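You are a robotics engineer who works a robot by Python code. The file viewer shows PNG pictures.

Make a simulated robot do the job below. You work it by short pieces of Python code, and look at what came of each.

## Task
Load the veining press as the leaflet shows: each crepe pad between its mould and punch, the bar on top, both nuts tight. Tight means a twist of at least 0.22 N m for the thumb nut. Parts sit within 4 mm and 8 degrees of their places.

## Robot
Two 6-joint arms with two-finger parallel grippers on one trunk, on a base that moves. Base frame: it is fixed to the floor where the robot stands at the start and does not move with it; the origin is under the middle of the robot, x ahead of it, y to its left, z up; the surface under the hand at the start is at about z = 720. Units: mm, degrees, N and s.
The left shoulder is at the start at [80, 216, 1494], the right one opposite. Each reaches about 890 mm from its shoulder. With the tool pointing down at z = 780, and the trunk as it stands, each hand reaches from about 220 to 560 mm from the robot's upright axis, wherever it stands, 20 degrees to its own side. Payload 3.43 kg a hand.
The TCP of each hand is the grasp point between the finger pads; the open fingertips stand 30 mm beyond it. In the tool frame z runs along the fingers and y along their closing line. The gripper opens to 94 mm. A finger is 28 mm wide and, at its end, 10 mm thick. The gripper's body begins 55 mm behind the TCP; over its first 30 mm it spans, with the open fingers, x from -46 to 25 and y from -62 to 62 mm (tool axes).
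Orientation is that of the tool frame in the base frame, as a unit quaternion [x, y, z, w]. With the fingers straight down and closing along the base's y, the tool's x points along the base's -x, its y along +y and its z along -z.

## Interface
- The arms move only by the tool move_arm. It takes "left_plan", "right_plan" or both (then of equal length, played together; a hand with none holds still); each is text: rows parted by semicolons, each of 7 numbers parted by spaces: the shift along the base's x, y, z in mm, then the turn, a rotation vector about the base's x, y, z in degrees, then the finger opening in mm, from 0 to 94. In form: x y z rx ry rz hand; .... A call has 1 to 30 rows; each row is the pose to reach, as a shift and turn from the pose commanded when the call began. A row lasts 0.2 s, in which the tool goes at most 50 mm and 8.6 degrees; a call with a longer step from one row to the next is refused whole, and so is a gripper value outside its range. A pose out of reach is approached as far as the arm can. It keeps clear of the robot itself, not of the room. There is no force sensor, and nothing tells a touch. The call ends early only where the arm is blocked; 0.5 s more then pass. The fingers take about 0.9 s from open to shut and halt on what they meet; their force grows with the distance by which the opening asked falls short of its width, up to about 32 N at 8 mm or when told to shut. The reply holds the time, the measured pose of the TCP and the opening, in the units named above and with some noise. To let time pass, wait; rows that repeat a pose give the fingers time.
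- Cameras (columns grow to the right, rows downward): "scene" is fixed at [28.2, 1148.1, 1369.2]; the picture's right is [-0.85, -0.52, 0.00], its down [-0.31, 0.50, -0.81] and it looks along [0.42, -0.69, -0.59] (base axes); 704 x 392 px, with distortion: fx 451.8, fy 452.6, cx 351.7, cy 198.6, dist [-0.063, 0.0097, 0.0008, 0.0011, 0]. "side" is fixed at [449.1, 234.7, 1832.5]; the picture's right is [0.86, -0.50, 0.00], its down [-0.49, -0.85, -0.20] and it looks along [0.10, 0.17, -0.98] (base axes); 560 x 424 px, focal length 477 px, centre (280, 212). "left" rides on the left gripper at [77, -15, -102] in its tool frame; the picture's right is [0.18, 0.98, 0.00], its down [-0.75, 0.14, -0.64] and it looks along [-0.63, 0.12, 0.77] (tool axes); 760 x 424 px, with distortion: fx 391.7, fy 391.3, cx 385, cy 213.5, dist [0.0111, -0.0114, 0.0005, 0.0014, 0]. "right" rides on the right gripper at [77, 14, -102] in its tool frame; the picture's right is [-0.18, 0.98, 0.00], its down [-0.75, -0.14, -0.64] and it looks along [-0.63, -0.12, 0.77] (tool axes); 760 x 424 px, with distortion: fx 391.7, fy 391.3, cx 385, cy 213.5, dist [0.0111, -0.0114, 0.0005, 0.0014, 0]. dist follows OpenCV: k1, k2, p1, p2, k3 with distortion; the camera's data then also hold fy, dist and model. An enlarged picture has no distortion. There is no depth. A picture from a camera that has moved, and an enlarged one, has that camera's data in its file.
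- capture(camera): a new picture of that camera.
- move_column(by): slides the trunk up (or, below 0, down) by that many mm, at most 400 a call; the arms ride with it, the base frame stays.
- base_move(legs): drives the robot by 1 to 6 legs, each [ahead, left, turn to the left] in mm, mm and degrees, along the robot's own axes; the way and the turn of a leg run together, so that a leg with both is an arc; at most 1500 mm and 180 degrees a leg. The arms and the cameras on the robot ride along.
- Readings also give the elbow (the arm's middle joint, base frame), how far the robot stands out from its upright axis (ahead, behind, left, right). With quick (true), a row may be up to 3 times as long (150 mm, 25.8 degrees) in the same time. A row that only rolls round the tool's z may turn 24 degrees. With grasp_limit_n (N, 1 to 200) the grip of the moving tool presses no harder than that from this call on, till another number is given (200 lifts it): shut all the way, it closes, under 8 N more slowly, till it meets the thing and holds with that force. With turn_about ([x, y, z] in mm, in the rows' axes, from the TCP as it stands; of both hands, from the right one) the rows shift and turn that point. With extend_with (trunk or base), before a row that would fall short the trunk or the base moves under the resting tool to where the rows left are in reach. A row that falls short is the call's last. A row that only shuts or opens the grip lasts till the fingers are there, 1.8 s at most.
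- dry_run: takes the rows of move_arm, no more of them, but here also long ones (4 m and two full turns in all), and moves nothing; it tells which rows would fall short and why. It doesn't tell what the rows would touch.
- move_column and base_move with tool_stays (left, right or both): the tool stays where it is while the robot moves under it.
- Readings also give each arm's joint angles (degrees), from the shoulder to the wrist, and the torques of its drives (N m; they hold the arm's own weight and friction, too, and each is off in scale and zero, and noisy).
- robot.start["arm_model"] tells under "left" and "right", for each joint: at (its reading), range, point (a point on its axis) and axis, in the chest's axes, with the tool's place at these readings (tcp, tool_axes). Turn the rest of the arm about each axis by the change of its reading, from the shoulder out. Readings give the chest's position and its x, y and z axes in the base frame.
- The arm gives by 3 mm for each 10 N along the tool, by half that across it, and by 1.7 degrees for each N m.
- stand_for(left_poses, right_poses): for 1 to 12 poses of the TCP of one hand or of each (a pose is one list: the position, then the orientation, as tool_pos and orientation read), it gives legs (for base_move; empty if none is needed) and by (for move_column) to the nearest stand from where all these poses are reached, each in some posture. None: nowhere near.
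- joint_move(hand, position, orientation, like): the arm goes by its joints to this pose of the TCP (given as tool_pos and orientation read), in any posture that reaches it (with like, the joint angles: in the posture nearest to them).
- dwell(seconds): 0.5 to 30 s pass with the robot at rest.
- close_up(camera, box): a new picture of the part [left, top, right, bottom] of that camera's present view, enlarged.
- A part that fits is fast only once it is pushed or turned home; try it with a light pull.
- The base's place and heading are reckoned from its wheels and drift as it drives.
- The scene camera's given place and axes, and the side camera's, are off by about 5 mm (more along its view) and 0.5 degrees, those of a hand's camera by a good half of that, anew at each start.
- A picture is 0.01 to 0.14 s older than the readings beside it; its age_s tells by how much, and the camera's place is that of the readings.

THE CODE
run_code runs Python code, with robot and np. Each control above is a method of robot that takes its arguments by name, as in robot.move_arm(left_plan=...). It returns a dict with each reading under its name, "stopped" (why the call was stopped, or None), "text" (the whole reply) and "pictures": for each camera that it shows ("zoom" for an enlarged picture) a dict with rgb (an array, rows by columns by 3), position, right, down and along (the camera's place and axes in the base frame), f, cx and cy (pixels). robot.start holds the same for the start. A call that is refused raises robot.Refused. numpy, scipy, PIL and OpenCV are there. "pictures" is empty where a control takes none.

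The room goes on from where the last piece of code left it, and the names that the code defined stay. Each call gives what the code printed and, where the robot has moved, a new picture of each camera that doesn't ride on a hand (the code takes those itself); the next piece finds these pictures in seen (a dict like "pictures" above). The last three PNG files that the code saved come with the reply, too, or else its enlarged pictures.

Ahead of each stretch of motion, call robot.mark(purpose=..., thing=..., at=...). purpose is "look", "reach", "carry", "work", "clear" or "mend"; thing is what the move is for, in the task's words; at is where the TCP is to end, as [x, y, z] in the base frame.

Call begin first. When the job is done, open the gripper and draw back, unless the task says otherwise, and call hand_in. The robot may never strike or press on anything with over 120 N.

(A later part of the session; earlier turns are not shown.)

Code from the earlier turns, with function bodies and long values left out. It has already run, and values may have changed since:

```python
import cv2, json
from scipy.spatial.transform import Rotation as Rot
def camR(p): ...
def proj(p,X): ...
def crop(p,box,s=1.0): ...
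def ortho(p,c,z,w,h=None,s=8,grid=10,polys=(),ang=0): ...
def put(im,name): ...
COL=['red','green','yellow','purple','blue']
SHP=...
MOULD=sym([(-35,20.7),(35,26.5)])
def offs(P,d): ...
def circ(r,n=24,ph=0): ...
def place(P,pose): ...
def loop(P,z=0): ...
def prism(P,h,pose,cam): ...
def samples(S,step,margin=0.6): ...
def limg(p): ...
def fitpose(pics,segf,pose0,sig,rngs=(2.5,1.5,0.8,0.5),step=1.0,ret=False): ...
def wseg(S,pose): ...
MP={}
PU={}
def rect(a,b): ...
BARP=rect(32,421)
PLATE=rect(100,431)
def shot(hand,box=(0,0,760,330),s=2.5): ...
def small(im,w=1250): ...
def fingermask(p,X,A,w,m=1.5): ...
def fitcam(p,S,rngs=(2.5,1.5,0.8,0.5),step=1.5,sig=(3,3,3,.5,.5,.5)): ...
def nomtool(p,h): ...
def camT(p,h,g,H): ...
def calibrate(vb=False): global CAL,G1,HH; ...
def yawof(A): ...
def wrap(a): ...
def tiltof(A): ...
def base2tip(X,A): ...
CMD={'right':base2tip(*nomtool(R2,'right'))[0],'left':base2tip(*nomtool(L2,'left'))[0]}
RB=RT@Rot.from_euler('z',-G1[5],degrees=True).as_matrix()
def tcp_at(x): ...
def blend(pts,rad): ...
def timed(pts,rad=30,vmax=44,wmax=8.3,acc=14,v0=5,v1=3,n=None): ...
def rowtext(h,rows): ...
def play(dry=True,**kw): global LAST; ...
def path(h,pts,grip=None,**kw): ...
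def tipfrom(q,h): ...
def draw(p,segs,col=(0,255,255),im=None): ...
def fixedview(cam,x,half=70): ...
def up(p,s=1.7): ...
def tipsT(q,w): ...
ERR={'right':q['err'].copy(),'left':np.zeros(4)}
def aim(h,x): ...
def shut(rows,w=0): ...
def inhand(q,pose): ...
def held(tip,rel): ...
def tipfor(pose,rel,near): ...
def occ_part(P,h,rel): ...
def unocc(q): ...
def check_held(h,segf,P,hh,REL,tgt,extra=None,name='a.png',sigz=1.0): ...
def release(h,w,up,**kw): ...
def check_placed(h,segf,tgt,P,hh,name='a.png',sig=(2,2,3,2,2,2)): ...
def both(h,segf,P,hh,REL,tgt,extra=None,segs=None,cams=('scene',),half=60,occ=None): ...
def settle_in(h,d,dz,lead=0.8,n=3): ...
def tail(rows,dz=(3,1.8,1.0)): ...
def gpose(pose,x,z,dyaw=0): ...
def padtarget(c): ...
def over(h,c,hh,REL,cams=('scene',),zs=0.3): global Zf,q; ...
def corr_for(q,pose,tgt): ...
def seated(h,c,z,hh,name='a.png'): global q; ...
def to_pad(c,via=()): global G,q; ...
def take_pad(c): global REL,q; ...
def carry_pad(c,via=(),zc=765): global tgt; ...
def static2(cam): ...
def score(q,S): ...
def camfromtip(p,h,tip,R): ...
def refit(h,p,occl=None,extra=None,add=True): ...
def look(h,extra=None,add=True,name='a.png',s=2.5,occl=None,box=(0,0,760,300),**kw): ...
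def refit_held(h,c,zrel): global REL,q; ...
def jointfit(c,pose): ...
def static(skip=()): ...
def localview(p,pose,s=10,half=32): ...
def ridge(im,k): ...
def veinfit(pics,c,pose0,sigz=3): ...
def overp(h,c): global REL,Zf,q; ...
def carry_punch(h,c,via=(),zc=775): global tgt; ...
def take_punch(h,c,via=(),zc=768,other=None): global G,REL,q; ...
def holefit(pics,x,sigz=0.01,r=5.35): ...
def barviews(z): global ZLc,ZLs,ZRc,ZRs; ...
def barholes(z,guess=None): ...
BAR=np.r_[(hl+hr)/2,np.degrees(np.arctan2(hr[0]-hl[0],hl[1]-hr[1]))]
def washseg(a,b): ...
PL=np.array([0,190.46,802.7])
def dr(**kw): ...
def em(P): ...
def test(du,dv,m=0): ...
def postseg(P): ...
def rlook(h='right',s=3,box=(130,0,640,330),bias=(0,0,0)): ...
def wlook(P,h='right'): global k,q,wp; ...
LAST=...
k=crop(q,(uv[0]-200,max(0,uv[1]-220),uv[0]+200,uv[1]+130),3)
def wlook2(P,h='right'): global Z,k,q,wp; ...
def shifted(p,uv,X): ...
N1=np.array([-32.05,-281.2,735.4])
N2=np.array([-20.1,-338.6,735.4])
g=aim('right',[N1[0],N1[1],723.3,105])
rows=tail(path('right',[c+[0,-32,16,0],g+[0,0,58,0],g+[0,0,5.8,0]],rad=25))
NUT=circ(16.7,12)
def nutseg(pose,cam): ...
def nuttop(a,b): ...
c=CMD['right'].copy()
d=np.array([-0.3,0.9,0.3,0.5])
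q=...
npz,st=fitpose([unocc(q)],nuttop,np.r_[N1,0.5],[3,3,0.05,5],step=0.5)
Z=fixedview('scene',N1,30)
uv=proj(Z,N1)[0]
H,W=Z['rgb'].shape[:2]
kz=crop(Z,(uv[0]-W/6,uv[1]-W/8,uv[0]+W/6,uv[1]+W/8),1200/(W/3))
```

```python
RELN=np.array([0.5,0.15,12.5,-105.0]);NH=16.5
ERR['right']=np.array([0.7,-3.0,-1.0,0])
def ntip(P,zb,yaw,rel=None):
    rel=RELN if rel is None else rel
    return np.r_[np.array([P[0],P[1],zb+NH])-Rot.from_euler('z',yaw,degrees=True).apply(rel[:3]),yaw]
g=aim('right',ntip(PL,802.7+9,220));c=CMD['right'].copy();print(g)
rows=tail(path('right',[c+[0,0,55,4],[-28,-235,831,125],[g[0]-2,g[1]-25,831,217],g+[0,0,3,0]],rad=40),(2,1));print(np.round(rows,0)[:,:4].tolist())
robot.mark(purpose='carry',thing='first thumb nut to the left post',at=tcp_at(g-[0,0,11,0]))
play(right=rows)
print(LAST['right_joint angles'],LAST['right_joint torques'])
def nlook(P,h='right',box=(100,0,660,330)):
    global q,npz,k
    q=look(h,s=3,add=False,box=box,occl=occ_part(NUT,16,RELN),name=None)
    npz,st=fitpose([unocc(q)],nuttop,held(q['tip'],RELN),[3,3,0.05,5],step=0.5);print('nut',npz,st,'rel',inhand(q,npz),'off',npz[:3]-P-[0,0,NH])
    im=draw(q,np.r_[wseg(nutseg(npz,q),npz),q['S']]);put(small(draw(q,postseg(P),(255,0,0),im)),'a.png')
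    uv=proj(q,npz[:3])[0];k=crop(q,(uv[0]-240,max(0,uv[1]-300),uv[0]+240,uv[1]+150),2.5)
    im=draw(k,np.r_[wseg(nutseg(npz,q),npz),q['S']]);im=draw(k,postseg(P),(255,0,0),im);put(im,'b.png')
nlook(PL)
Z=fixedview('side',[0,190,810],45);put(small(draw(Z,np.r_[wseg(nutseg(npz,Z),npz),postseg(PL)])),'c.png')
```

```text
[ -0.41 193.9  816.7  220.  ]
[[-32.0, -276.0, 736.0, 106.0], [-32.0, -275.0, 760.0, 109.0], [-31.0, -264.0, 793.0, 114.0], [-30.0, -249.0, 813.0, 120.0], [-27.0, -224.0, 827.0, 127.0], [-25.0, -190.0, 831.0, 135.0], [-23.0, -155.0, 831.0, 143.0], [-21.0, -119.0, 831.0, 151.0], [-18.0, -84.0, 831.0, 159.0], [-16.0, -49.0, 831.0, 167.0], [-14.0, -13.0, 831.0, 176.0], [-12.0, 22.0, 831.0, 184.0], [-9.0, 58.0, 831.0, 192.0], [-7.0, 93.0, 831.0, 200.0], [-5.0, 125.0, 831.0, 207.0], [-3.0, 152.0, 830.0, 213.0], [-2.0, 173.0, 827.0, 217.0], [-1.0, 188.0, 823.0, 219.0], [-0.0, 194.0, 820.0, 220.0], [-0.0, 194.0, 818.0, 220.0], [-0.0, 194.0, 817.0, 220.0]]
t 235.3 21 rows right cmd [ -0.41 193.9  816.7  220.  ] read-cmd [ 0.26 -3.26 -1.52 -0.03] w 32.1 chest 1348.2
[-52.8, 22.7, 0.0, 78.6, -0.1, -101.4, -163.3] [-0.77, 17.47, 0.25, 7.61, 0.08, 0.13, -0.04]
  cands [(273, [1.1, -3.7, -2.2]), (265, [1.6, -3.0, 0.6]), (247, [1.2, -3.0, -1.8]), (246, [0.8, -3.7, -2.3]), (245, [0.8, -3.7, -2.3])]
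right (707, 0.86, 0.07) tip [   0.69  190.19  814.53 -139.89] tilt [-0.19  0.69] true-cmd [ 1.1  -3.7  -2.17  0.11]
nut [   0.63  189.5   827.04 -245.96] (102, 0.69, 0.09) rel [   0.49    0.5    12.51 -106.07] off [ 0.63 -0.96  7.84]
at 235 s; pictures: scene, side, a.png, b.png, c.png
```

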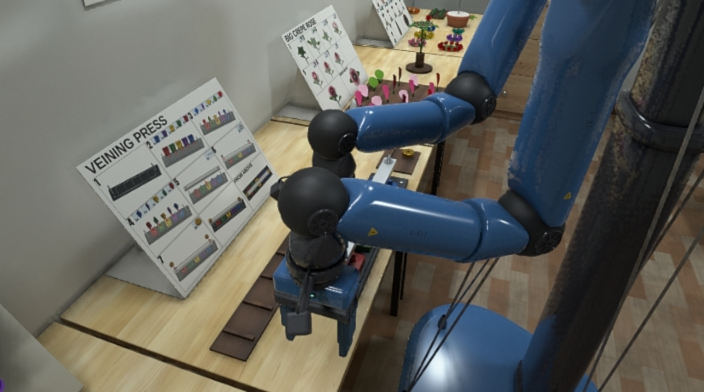

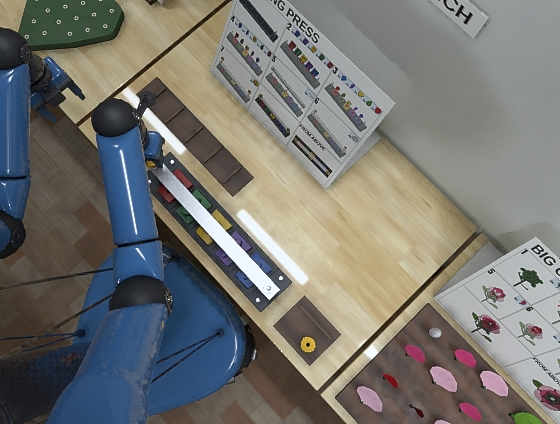

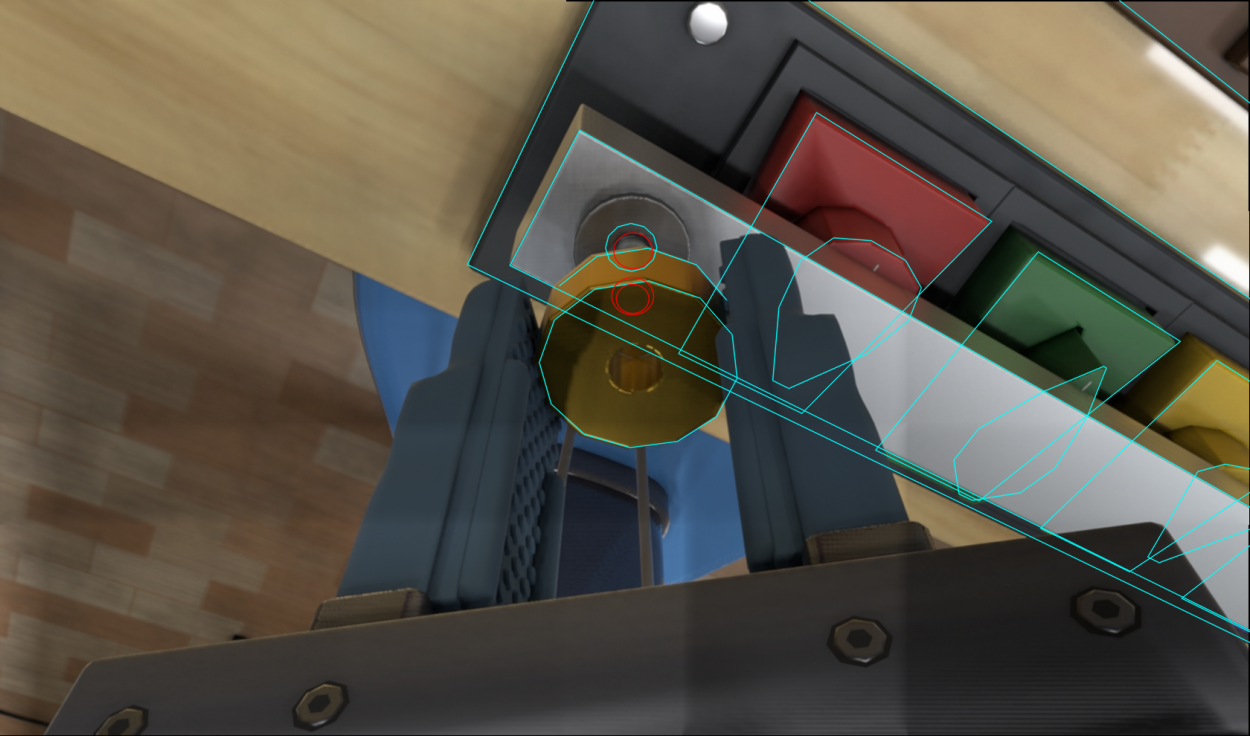

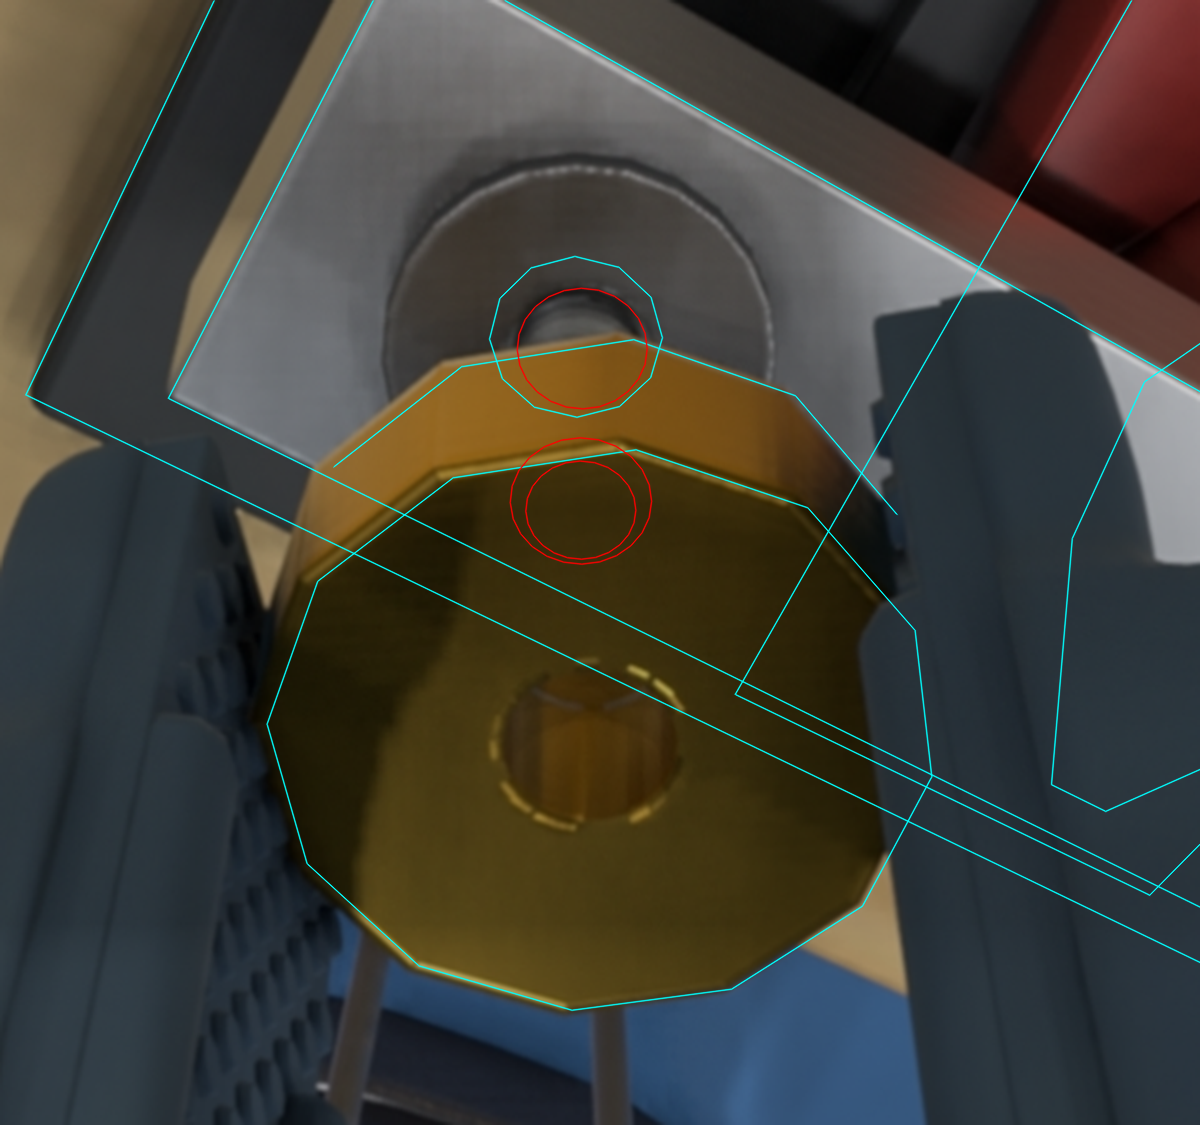

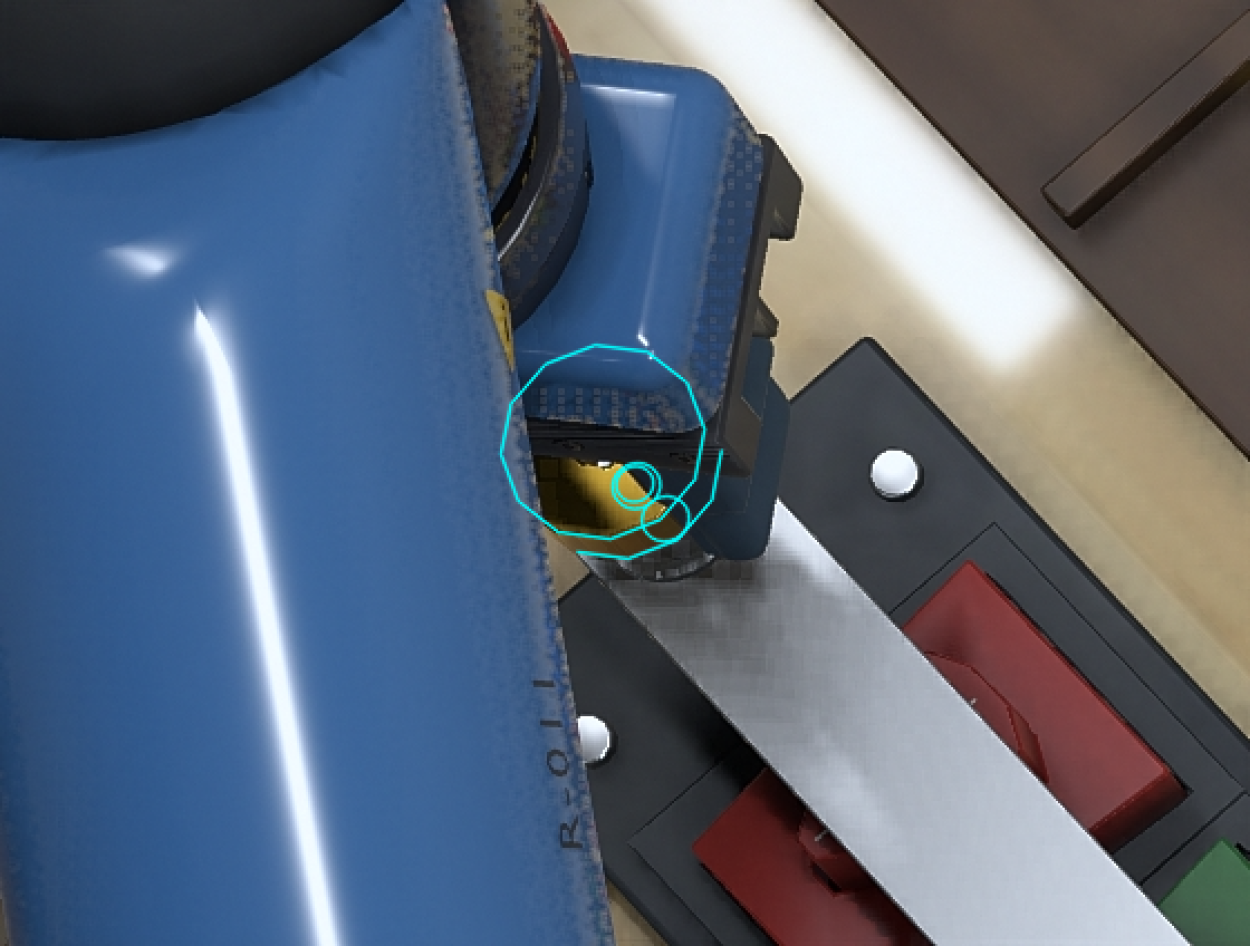

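```python
def vis_static(q):
    """landmark edges that the bar, moulds and punches do not hide"""
    cam=np.array(q['position'])
    S=[wseg(loop(PLATE),[0,0,727.2,0]),wseg(loop(rect(69.6,359.6)),[120.2,210.3,718.85,0]),wseg(loop(rect(99.6,119.6)),[0,-315.8,718.85,0])]
    S+=[wseg(loop(MOULD),MP[c]-[0,0,0.4,0]) for c in COL]
    P,D=samples(np.concatenate(S),2.0)
    hulls=[np.r_[place(offs(BARP,1.5),BAR)+[0,0,1],place(offs(BARP,1.5),BAR)-[0,0,17]]]
    hulls+=[np.r_[place(offs(SHP[c],1.5),PU[c]),place(offs(SHP[c],1.5),PU[c])-[0,0,20]] for c in COL]
    def hidden(P,hl):
        uv=proj(q,P);bad=np.zeros(len(P),bool)
        for Hh in hl:
            Hh=Hh[(Hh-cam)@camR(q)[2]>25]
            if len(Hh)<3:continue
            cv=cv2.convexHull(proj(q,Hh).astype(np.float32))
            bad|=np.array([cv2.pointPolygonTest(cv,(float(a),float(b)),False)>=0 for a,b in uv])
        return bad
    # bar hull from pieces in front of the camera
    vs=np.linspace(-212,212,54);hulls[0]=np.array([[u,v,z] for u in(-17.5,17.7) for v in vs+0.8 for z in(765.7,783.7)])
    bad=hidden(P,hulls)
    mh=[np.r_[place(offs(MOULD,1),MP[c]),place(offs(MOULD,1),MP[c])-[0,0,16]] for c in COL]
    bad|=hidden(P,mh)&(P[:,2]<730)
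    P,D=P[~bad],D[~bad];D=D/np.linalg.norm(D,axis=1)[:,None]
    return np.r_[np.stack([P-D,P+D],1),wseg(loop(BARP),BAR)]
def relook(h,p=None,occl=None,box=(60,0,700,330),s=2.5,tsig=0.06,extra=None,vb=True):
    p=shot(h,box,s) if p is None else p
    X,A=nomtool(p,h);tp,R=base2tip(X,A);q0=camT(p,h,G1,HH[h])
    q0['mask']=fingermask(q0,tp[:3]-R[:,2]*30,R,p['w']);limg(q0)
    if occl is not None:
        M=q0['mask'].astype(np.uint8)
        for P in occl(tp,R):cv2.fillConvexPoly(M,cv2.convexHull(np.clip(proj(q0,P),-20000,20000).astype(np.int32)),1)
        q0['mask']=M>0
    qa=camfromtip(q0,h,CMD[h]+ERR[h],R);S=vis_static(qa)
    if extra is not None:S=np.r_[S,extra]
    c=[];rs=np.random.RandomState(0)
    for i in range(9):
        b=dict(qa if i else q0);b['position']=b['position']+(rs.randn(3)*1.3 if i>1 else 0)
        try:kk,d,st=fitcam(b,S,rngs=(2.5,1.5,0.8,0.5),sig=(3,3,3,tsig,tsig,tsig*2),step=1.0)
        except Exception as e:continue
        c.append((score(kk,S),kk,st))
    c.sort(key=lambda a:-a[0]);q,st=c[0][1],c[0][2]
    if vb:print('  cands',[(round(a[0]),np.round((tipfrom(a[1],h)[0]-CMD[h])[:3],1).tolist()) for a in c[:6]])
    q['tip'],q['R']=tipfrom(q,h);q['raw']=p;q['S']=S
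    e=q['tip']-CMD[h];e[3]=wrap(e[3]);q['err']=e
    print(h,st,'tip',q['tip'],'tilt',tiltof(q['R']),'true-cmd',e,'pic-cmd',(tp-CMD[h])[:3])
    return q
q=relook('right',occl=occ_part(NUT,16,RELN))
npz,st=fitpose([unocc(q)],lambda a,b:np.r_[prism(circ(16.85,12),11.3,a,b)[12:],loop(circ(4.45,24))],held(q['tip'],RELN),[3,3,0.05,1],rngs=(1.2,.8,.5),step=0.5);print('nut',npz,st,'rel',inhand(q,npz))
npz=held(q['tip'],RELN);print(npz[:3]-PL-[0,0,NH])
put(small(draw(q,np.r_[wseg(nutseg(npz,q),npz),q['S']])),'a.png')
uv=proj(q,npz[:3])[0];k=crop(q,(uv[0]-200,max(0,uv[1]-250),uv[0]+200,uv[1]+125),3)
im=draw(k,np.r_[wseg(np.r_[nutseg(npz,q),loop(circ(4.45,24))],npz),q['S']]);im=draw(k,wseg(loop(circ(4)),[0,190.46,785.1,0]),(255,0,0),im);put(im,'b.png')
Z=fixedview('side',[0,190,810],30);uv=proj(Z,[0,190,800])[0];H,W=Z['rgb'].shape[:2];kz=crop(Z,(uv[0]-W/6,uv[1]-W/8,uv[0]+W/6,uv[1]+W/8),1200/(W/3))
put(draw(kz,np.r_[wseg(nutseg(npz,kz),npz),wseg(loop(BARP),BAR),wseg(loop(circ(12)),[0.4,190.5,785.1,0])]),'c.png')
```

```text
cands [(418, [1.3, -2.7, -0.1]), (416, [1.1, -3.6, -0.9]), (416, [1.1, -3.6, -0.9]), (416, [1.1, -3.6, -0.9]), (416, [1.1, -3.6, -0.9]), (416, [1.1, -3.6, -0.9])]
right (529, 0.87, 0.06) tip [   0.91  191.2   816.56 -139.9 ] tilt [ 0.09 -0.  ] true-cmd [ 1.33 -2.69 -0.14  0.1 ] pic-cmd [-0.56 -1.77 -2.73]
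nut [   0.42  190.94  829.05 -245.44] (79, 0.72, 0.12) rel [   0.55   -0.11   12.5  -105.54]
[0.63 0.31 9.86]
at 235 s; pictures: a.png, b.png, c.png
```

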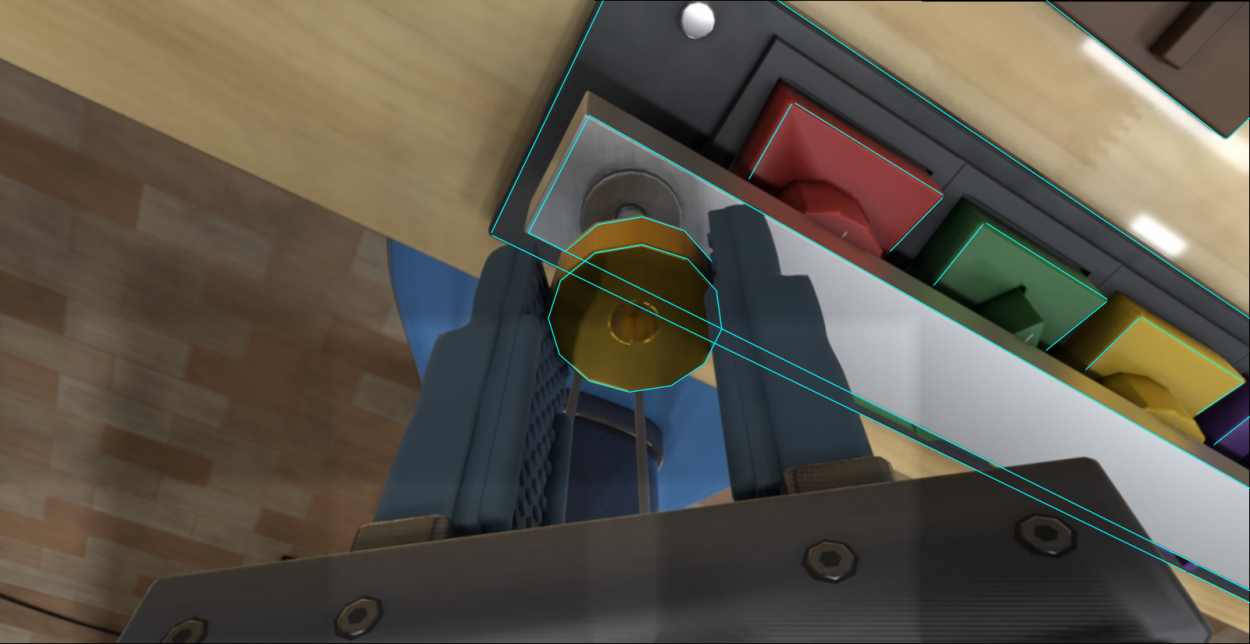

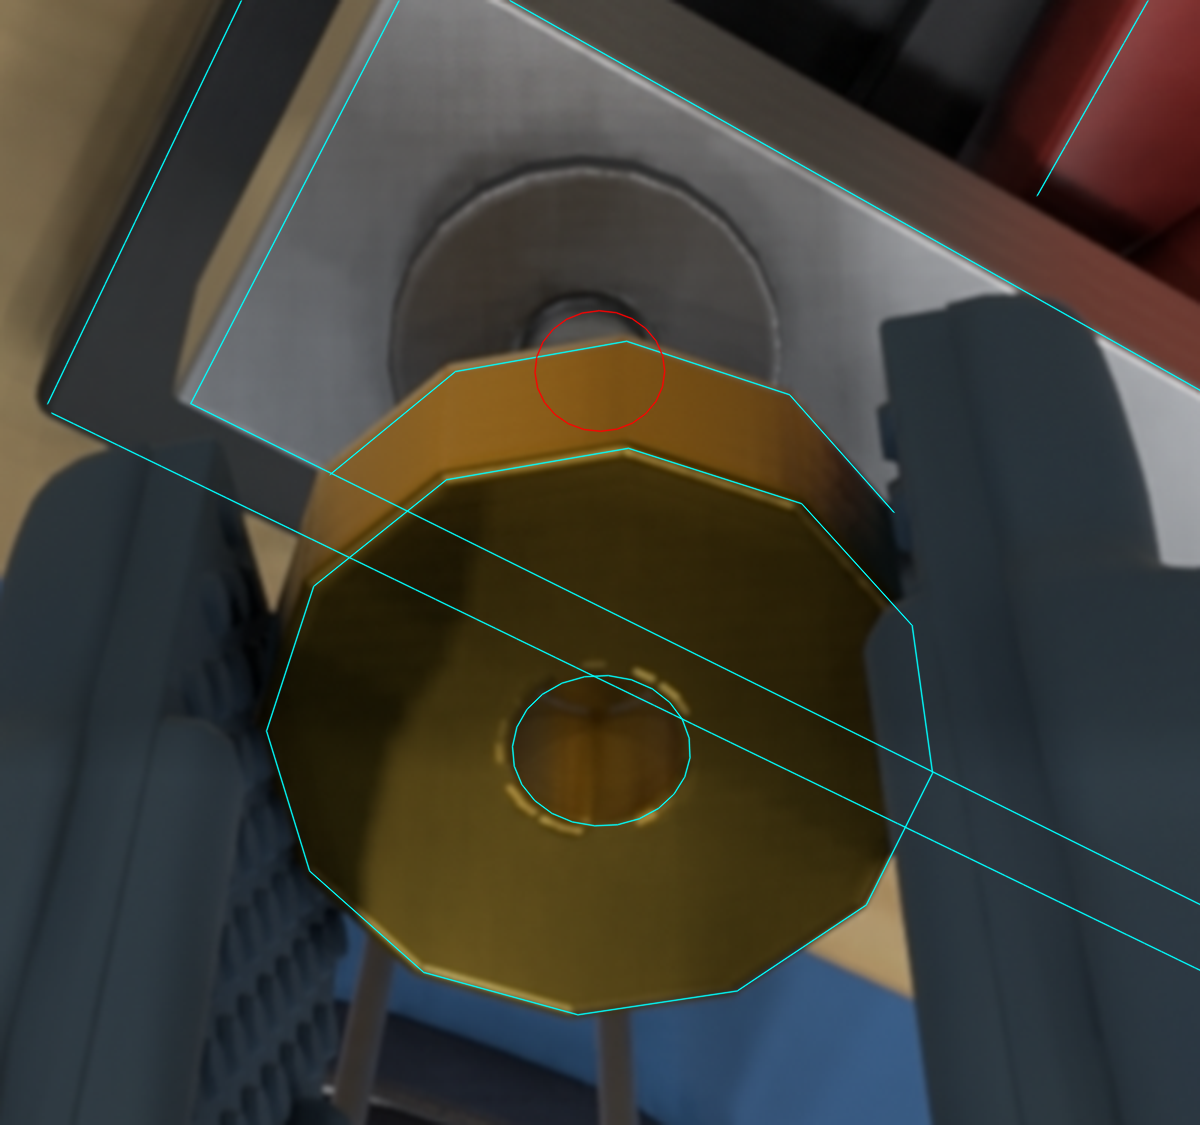

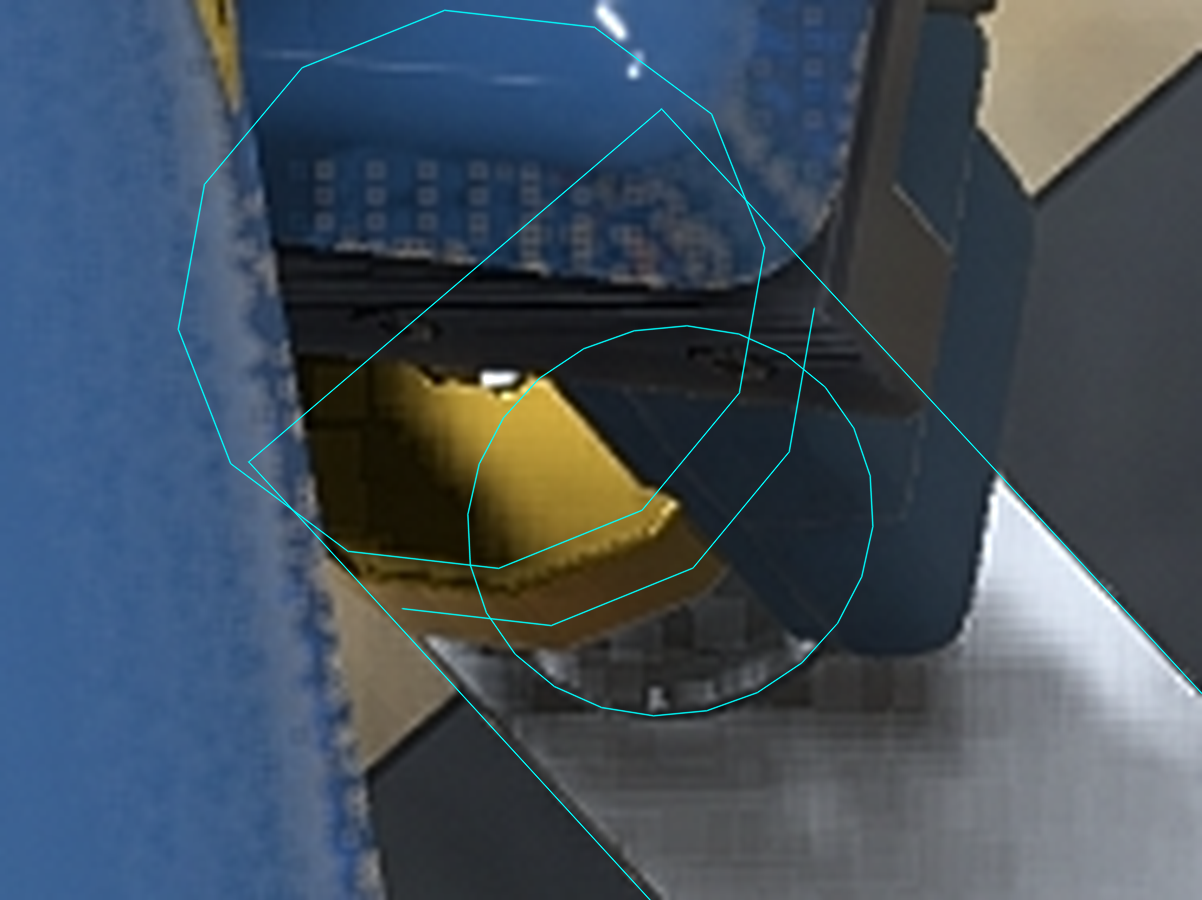

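```python
RELN=np.array([0.55,-0.1,12.5,-105.4]);ERR['right']=np.array([1.1,-3.3,-0.9,0])
c=CMD['right'].copy();d=np.array([-0.2,0.1,0,0])
play(right=[np.r_[c+d-[0,0,z,0],0] for z in (2,4.5,6.5,7.5,8.0)])
def nlook(P,h='right',cam='side'):
    global q,npz,k,kz
    q=relook(h,occl=occ_part(NUT,16,RELN))
    f,st=fitpose([unocc(q)],lambda a,b:np.r_[prism(circ(16.85,12),11.3,a,b)[12:],loop(circ(4.45,24))],held(q['tip'],RELN),[3,3,0.05,1],rngs=(1.2,.8,.5),step=0.5);print('nut',f,st,'rel',inhand(q,f))
    npz=held(q['tip'],RELN);print('off',npz[:3]-P-[0,0,NH],'torq',LAST[h+'_joint torques'])
    uv=proj(q,npz[:3])[0];k=crop(q,(uv[0]-200,max(0,uv[1]-250),uv[0]+200,uv[1]+125),3)
    im=draw(k,np.r_[wseg(np.r_[nutseg(npz,q),loop(circ(4.45,24))],npz),q['S']]);im=draw(k,wseg(loop(circ(4)),[P[0],P[1],785.1,0]),(255,0,0),im);put(im,'b.png')
    Z=fixedview(cam,P,30);uv=proj(Z,P)[0];H,W=Z['rgb'].shape[:2];kz=crop(Z,(uv[0]-W/6,uv[1]-W/8,uv[0]+W/6,uv[1]+W/8),1200/(W/3))
    put(draw(kz,np.r_[wseg(nutseg(npz,kz),npz),wseg(loop(BARP),BAR)]),'c.png')
nlook(PL)
```

```text
t 236.3 5 rows right cmd [ -0.61 194.   808.7  220.  ] read-cmd [-0.22 -4.   -1.52 -0.03] w 32.1 chest 1348.2
  cands [(380, [0.6, -3.5, 0.0]), (380, [0.6, -3.5, 0.0]), (380, [0.6, -3.5, 0.0]), (380, [0.6, -3.5, 0.0]), (380, [0.6, -3.5, 0.0]), (380, [0.6, -3.5, 0.0])]
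right (474, 0.86, 0.07) tip [   0.01  190.45  808.71 -139.84] tilt [-0.19 -0.13] true-cmd [ 0.62 -3.55  0.01  0.16] pic-cmd [-0.88 -1.82 -2.18]
nut [  -0.24  190.47  821.21 -245.09] (79, 0.86, 0.05) rel [   0.17   -0.17   12.5  -105.25]
off [-0.48 -0.29  2.01] torq [-0.83, 17.11, 0.02, 8.11, 0.11, 0.03, -0.09]
at 236 s; pictures: scene, side, b.png, c.png
```

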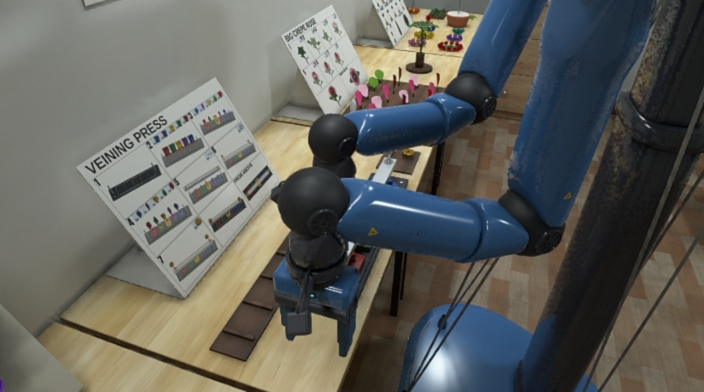

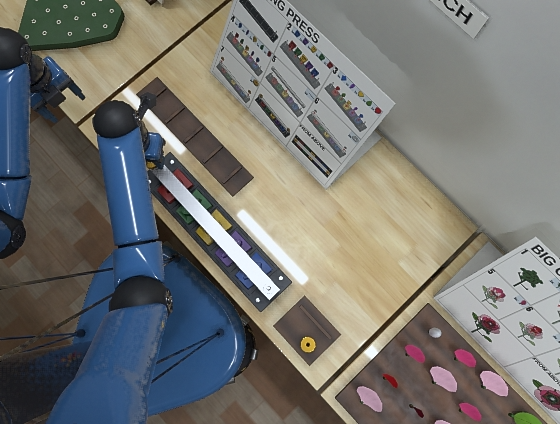

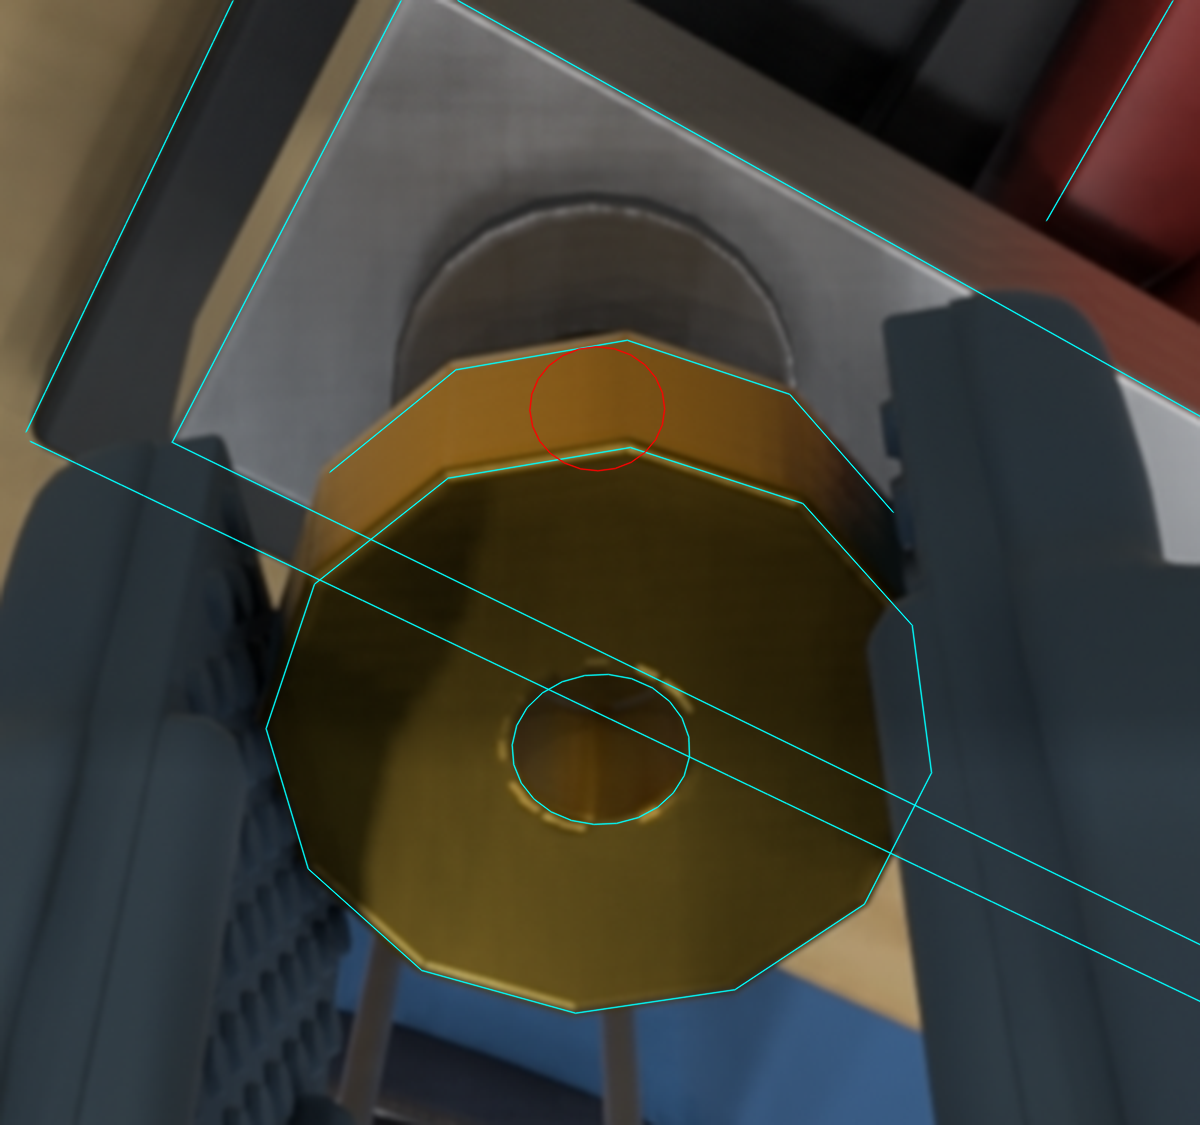

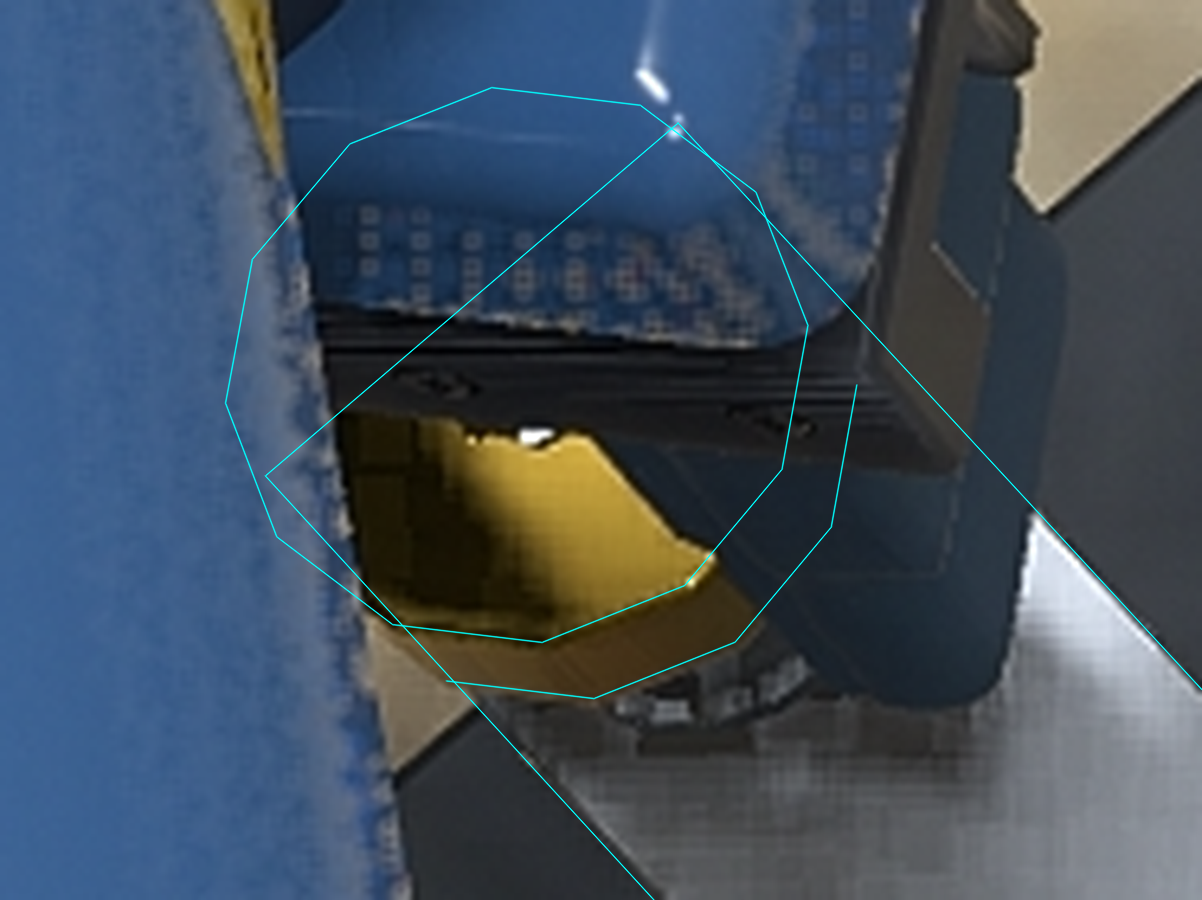

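```python
RELN=np.array([0.3,-0.15,12.5,-105.3]);ERR['right']=np.array([0.7,-3.5,-0.3,0])
c=CMD['right'].copy();d=np.array([0.15,0.0,0,0])
play(right=[np.r_[c+d-[0,0,z,0],0] for z in (1.2,2.3,3.3,4.2,5.0)])
nlook(PL)
```

```text
t 237.5 5 rows right cmd [ -0.46 194.   803.7  220.  ] read-cmd [ 1.22 -3.31 -1.61 -0.03] w 31.8 chest 1348.2
  cands [(346, [1.4, -3.5, 1.0]), (346, [1.4, -3.5, 1.0]), (345, [1.4, -3.5, 1.0]), (345, [1.4, -3.5, 1.0]), (339, [1.1, -3.6, 0.1]), (339, [1.1, -3.6, 0.1])]
right (438, 0.82, 0.08) tip [   0.97  190.53  804.66 -139.82] tilt [-0.14 -0.1 ] true-cmd [ 1.43 -3.47  0.96  0.18] pic-cmd [ 1.2  -3.41 -1.17]
nut [   0.71  190.53  817.16 -245.08] (78, 0.95, 0.05) rel [   0.19   -0.16   12.5  -105.26]
off [ 0.64 -0.01 -2.04] torq [0.32, 16.28, 0.29, 7.72, -0.13, 0.04, -0.08]
at 238 s; pictures: scene, side, b.png, c.png
```

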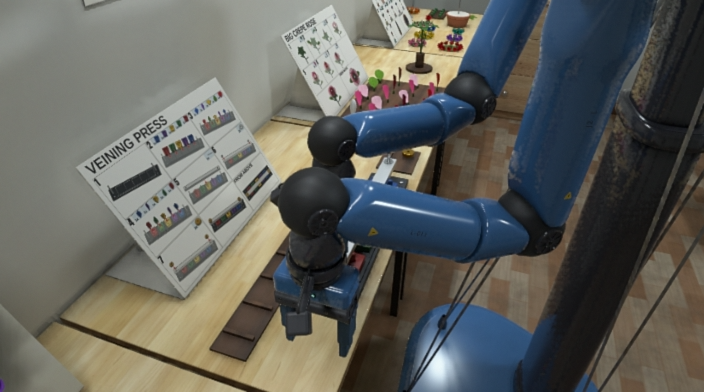

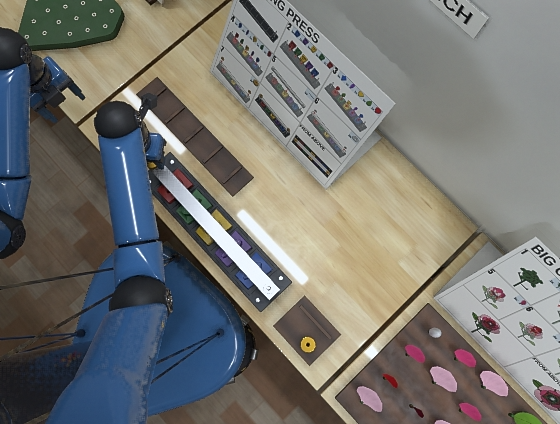

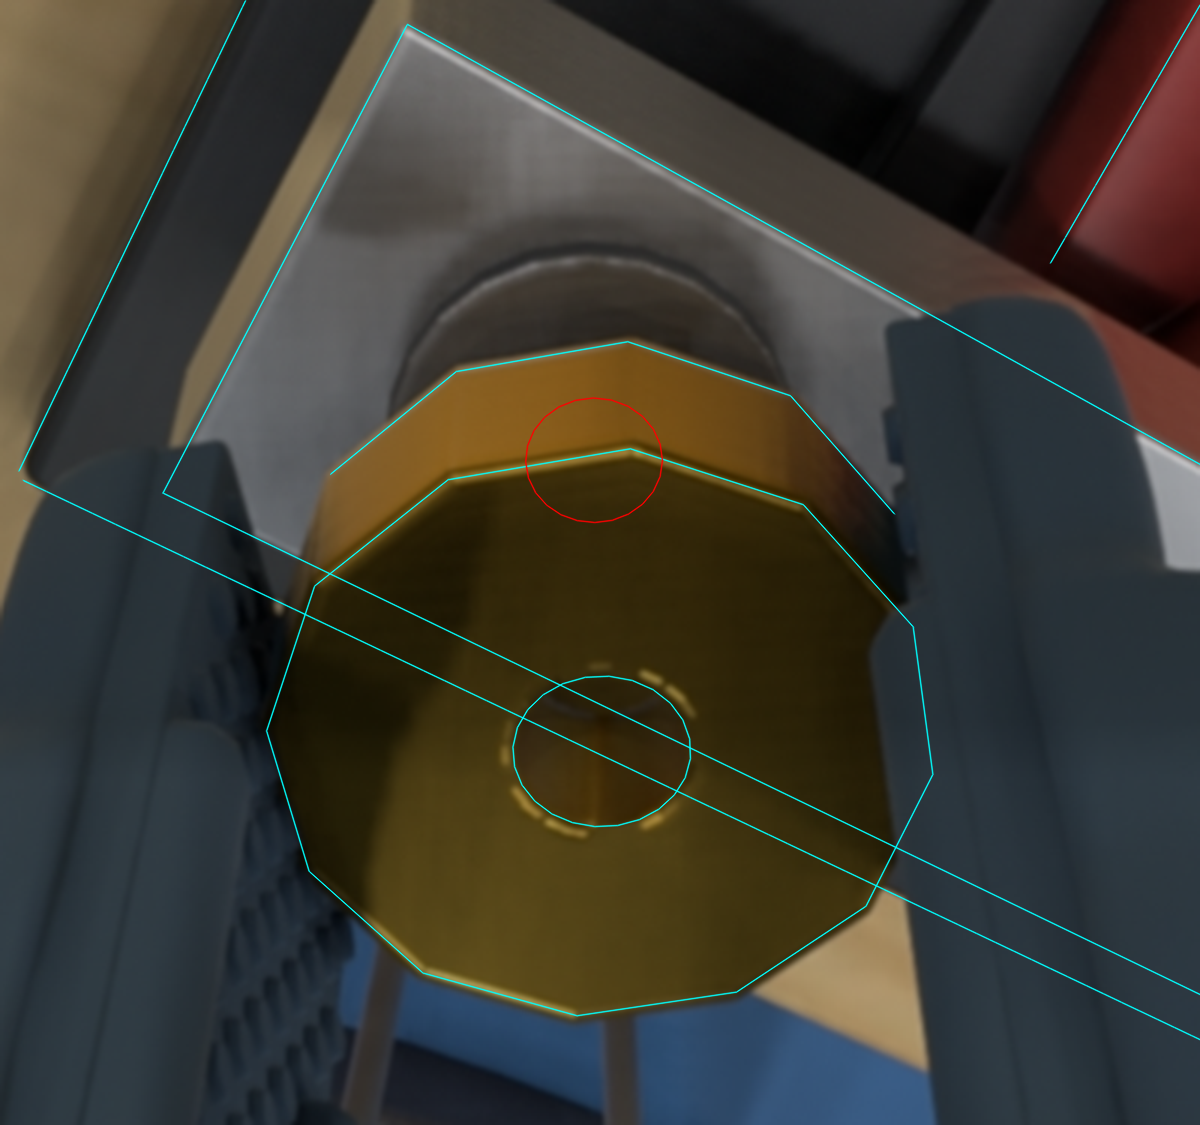

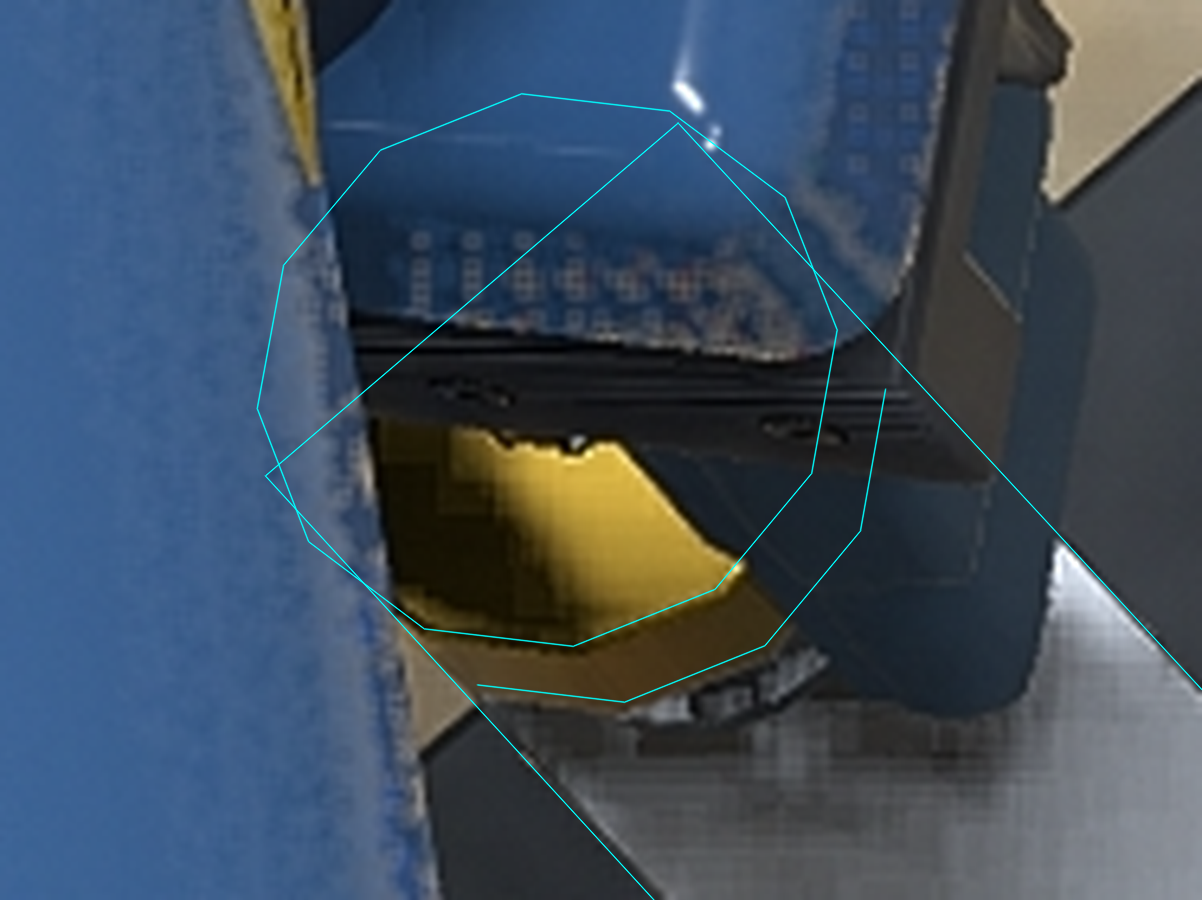

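```python
def roll(c,ang,dz=0.,w=0,lead=0.,step=23.8,dxy=(0,0)):
    """rows that roll by ang (deg) with eased ends; dz follows the angle, lead is sunk in the first rows"""
    a=abs(ang);n=int(np.ceil((a-0.0)/step+0.8)) if a>step*0.6 else 1
    if n<=2:s=np.ones(n)
    else:s=np.r_[0.6,np.ones(n-2),0.6]
    f=np.cumsum(s)/s.sum();L=np.minimum(1,np.arange(1,n+1)/2)
    return np.c_[c[0]+dxy[0]*L,c[1]+dxy[1]*L,c[2]+dz*f-lead*L,c[3]+ang*f,np.full(n,w)]
def rowtext(h,rows):
    out=[]
    for r in rows:
        d=RB@(r[:3]-CMD[h][:3]);out.append('%.2f %.2f %.2f 0 0 %.2f %.1f'%(*d,r[3]-CMD[h][3],r[4]))
    return ';'.join(out)
c=CMD['right'].copy();rows=roll(c,-322,-1.1,0,lead=1.5,dxy=(-0.2,0));print(np.round(np.diff(np.r_[c[3],rows[:,3]]),1))
robot.mark(purpose='work',thing='first thumb nut: start it on the left post',at=tcp_at(rows[-1]))
try:
    play(right=rows)
    print(LAST['text'])
except robot.Refused as e:print('refused',e)
```

```text
[-13.6 -22.7 -22.7 -22.7 -22.7 -22.7 -22.7 -22.7 -22.7 -22.7 -22.7 -22.7 -22.7 -22.7 -13.6]
t 241.0 15 rows right cmd [  -0.66  194.    801.1  -102.  ] read-cmd [ 0.94 -3.47 -0.61  0.03] w 31.1 chest 1348.2
time: 241.0
left_tool_pos: [257.8, 848.9, 883.2]
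left_orientation: [0.623, 0.782, 0.005, 0.0]
left_grip_width: 65.9
left_joint angles: [34.0, -4.9, 0.0, 120.5, 0.0, -115.0, -128.2]
left_joint torques: [0.44, 5.11, 0.13, 9.95, -0.05, -0.01, -0.03]
left_elbow: [67.4, 611.9, 986.4]
right_tool_pos: [360.4, 657.8, 836.4]
right_orientation: [0.7, 0.714, -0.001, -0.001]
right_grip_width: 31.1
right_joint angles: [-52.8, 22.7, 0.0, 76.2, 0.1, -98.9, 158.7]
right_joint torques: [-0.94, 16.5, 0.27, 8.34, 0.07, 0.17, -0.09]
right_elbow: [251.4, 357.8, 1031.1]
right joints allow a turn about the tool's z of: [10.0, -330.0]
trunk travel left (down, up): [-680.0, 160.0]
robot x, y, heading: [48.0, 379.9, 17.0]
stands out: [436.0, 408.0, 493.0, 364.0]
chest position: [49.2, 378.3, 1348.2]
chest axes: [[0.9562, 0.2927, -0.0002], [-0.2927, 0.9562, -0.0001], [0.0002, 0.0001, 1.0]]
at 241 s; pictures: scene, side
```

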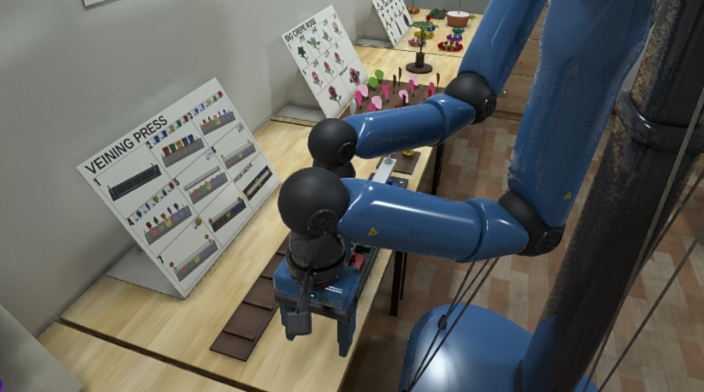

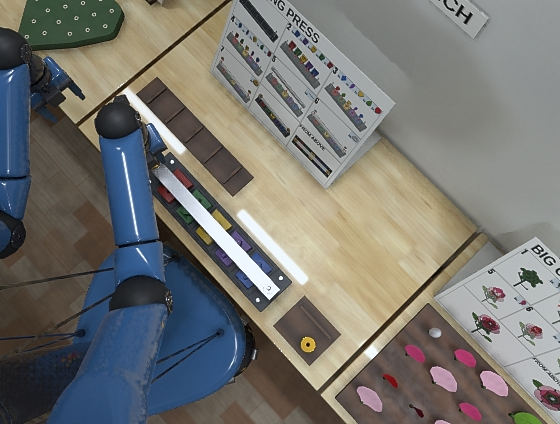

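```python
ERR['right']=np.array([1.0,-3.5,0.3,0])
nlook(PL);put(small(draw(q,q['S'])),'a.png')
```

```text
cands [(329, [0.7, -2.8, -0.7]), (329, [0.7, -2.8, -0.7]), (329, [0.7, -2.8, -0.7]), (307, [0.6, -1.8, -1.1]), (262, [2.5, -1.8, -1.3]), (240, [1.2, -2.4, 0.4])]
right (401, 0.89, 0.05) tip [   0.02  191.24  800.37 -101.93] tilt [-0.01  0.03] true-cmd [ 0.68 -2.75 -0.73  0.07] pic-cmd [-0.59 -1.16 -2.03]
nut [   0.11  191.79  812.88 -207.82] (72, 0.78, 0.12) rel [  -0.55   -0.02   12.5  -105.9 ]
off [-0.19  0.52 -6.33] torq [-0.94, 16.5, 0.27, 8.34, 0.07, 0.17, -0.09]
at 241 s; pictures: b.png, c.png, a.png
```

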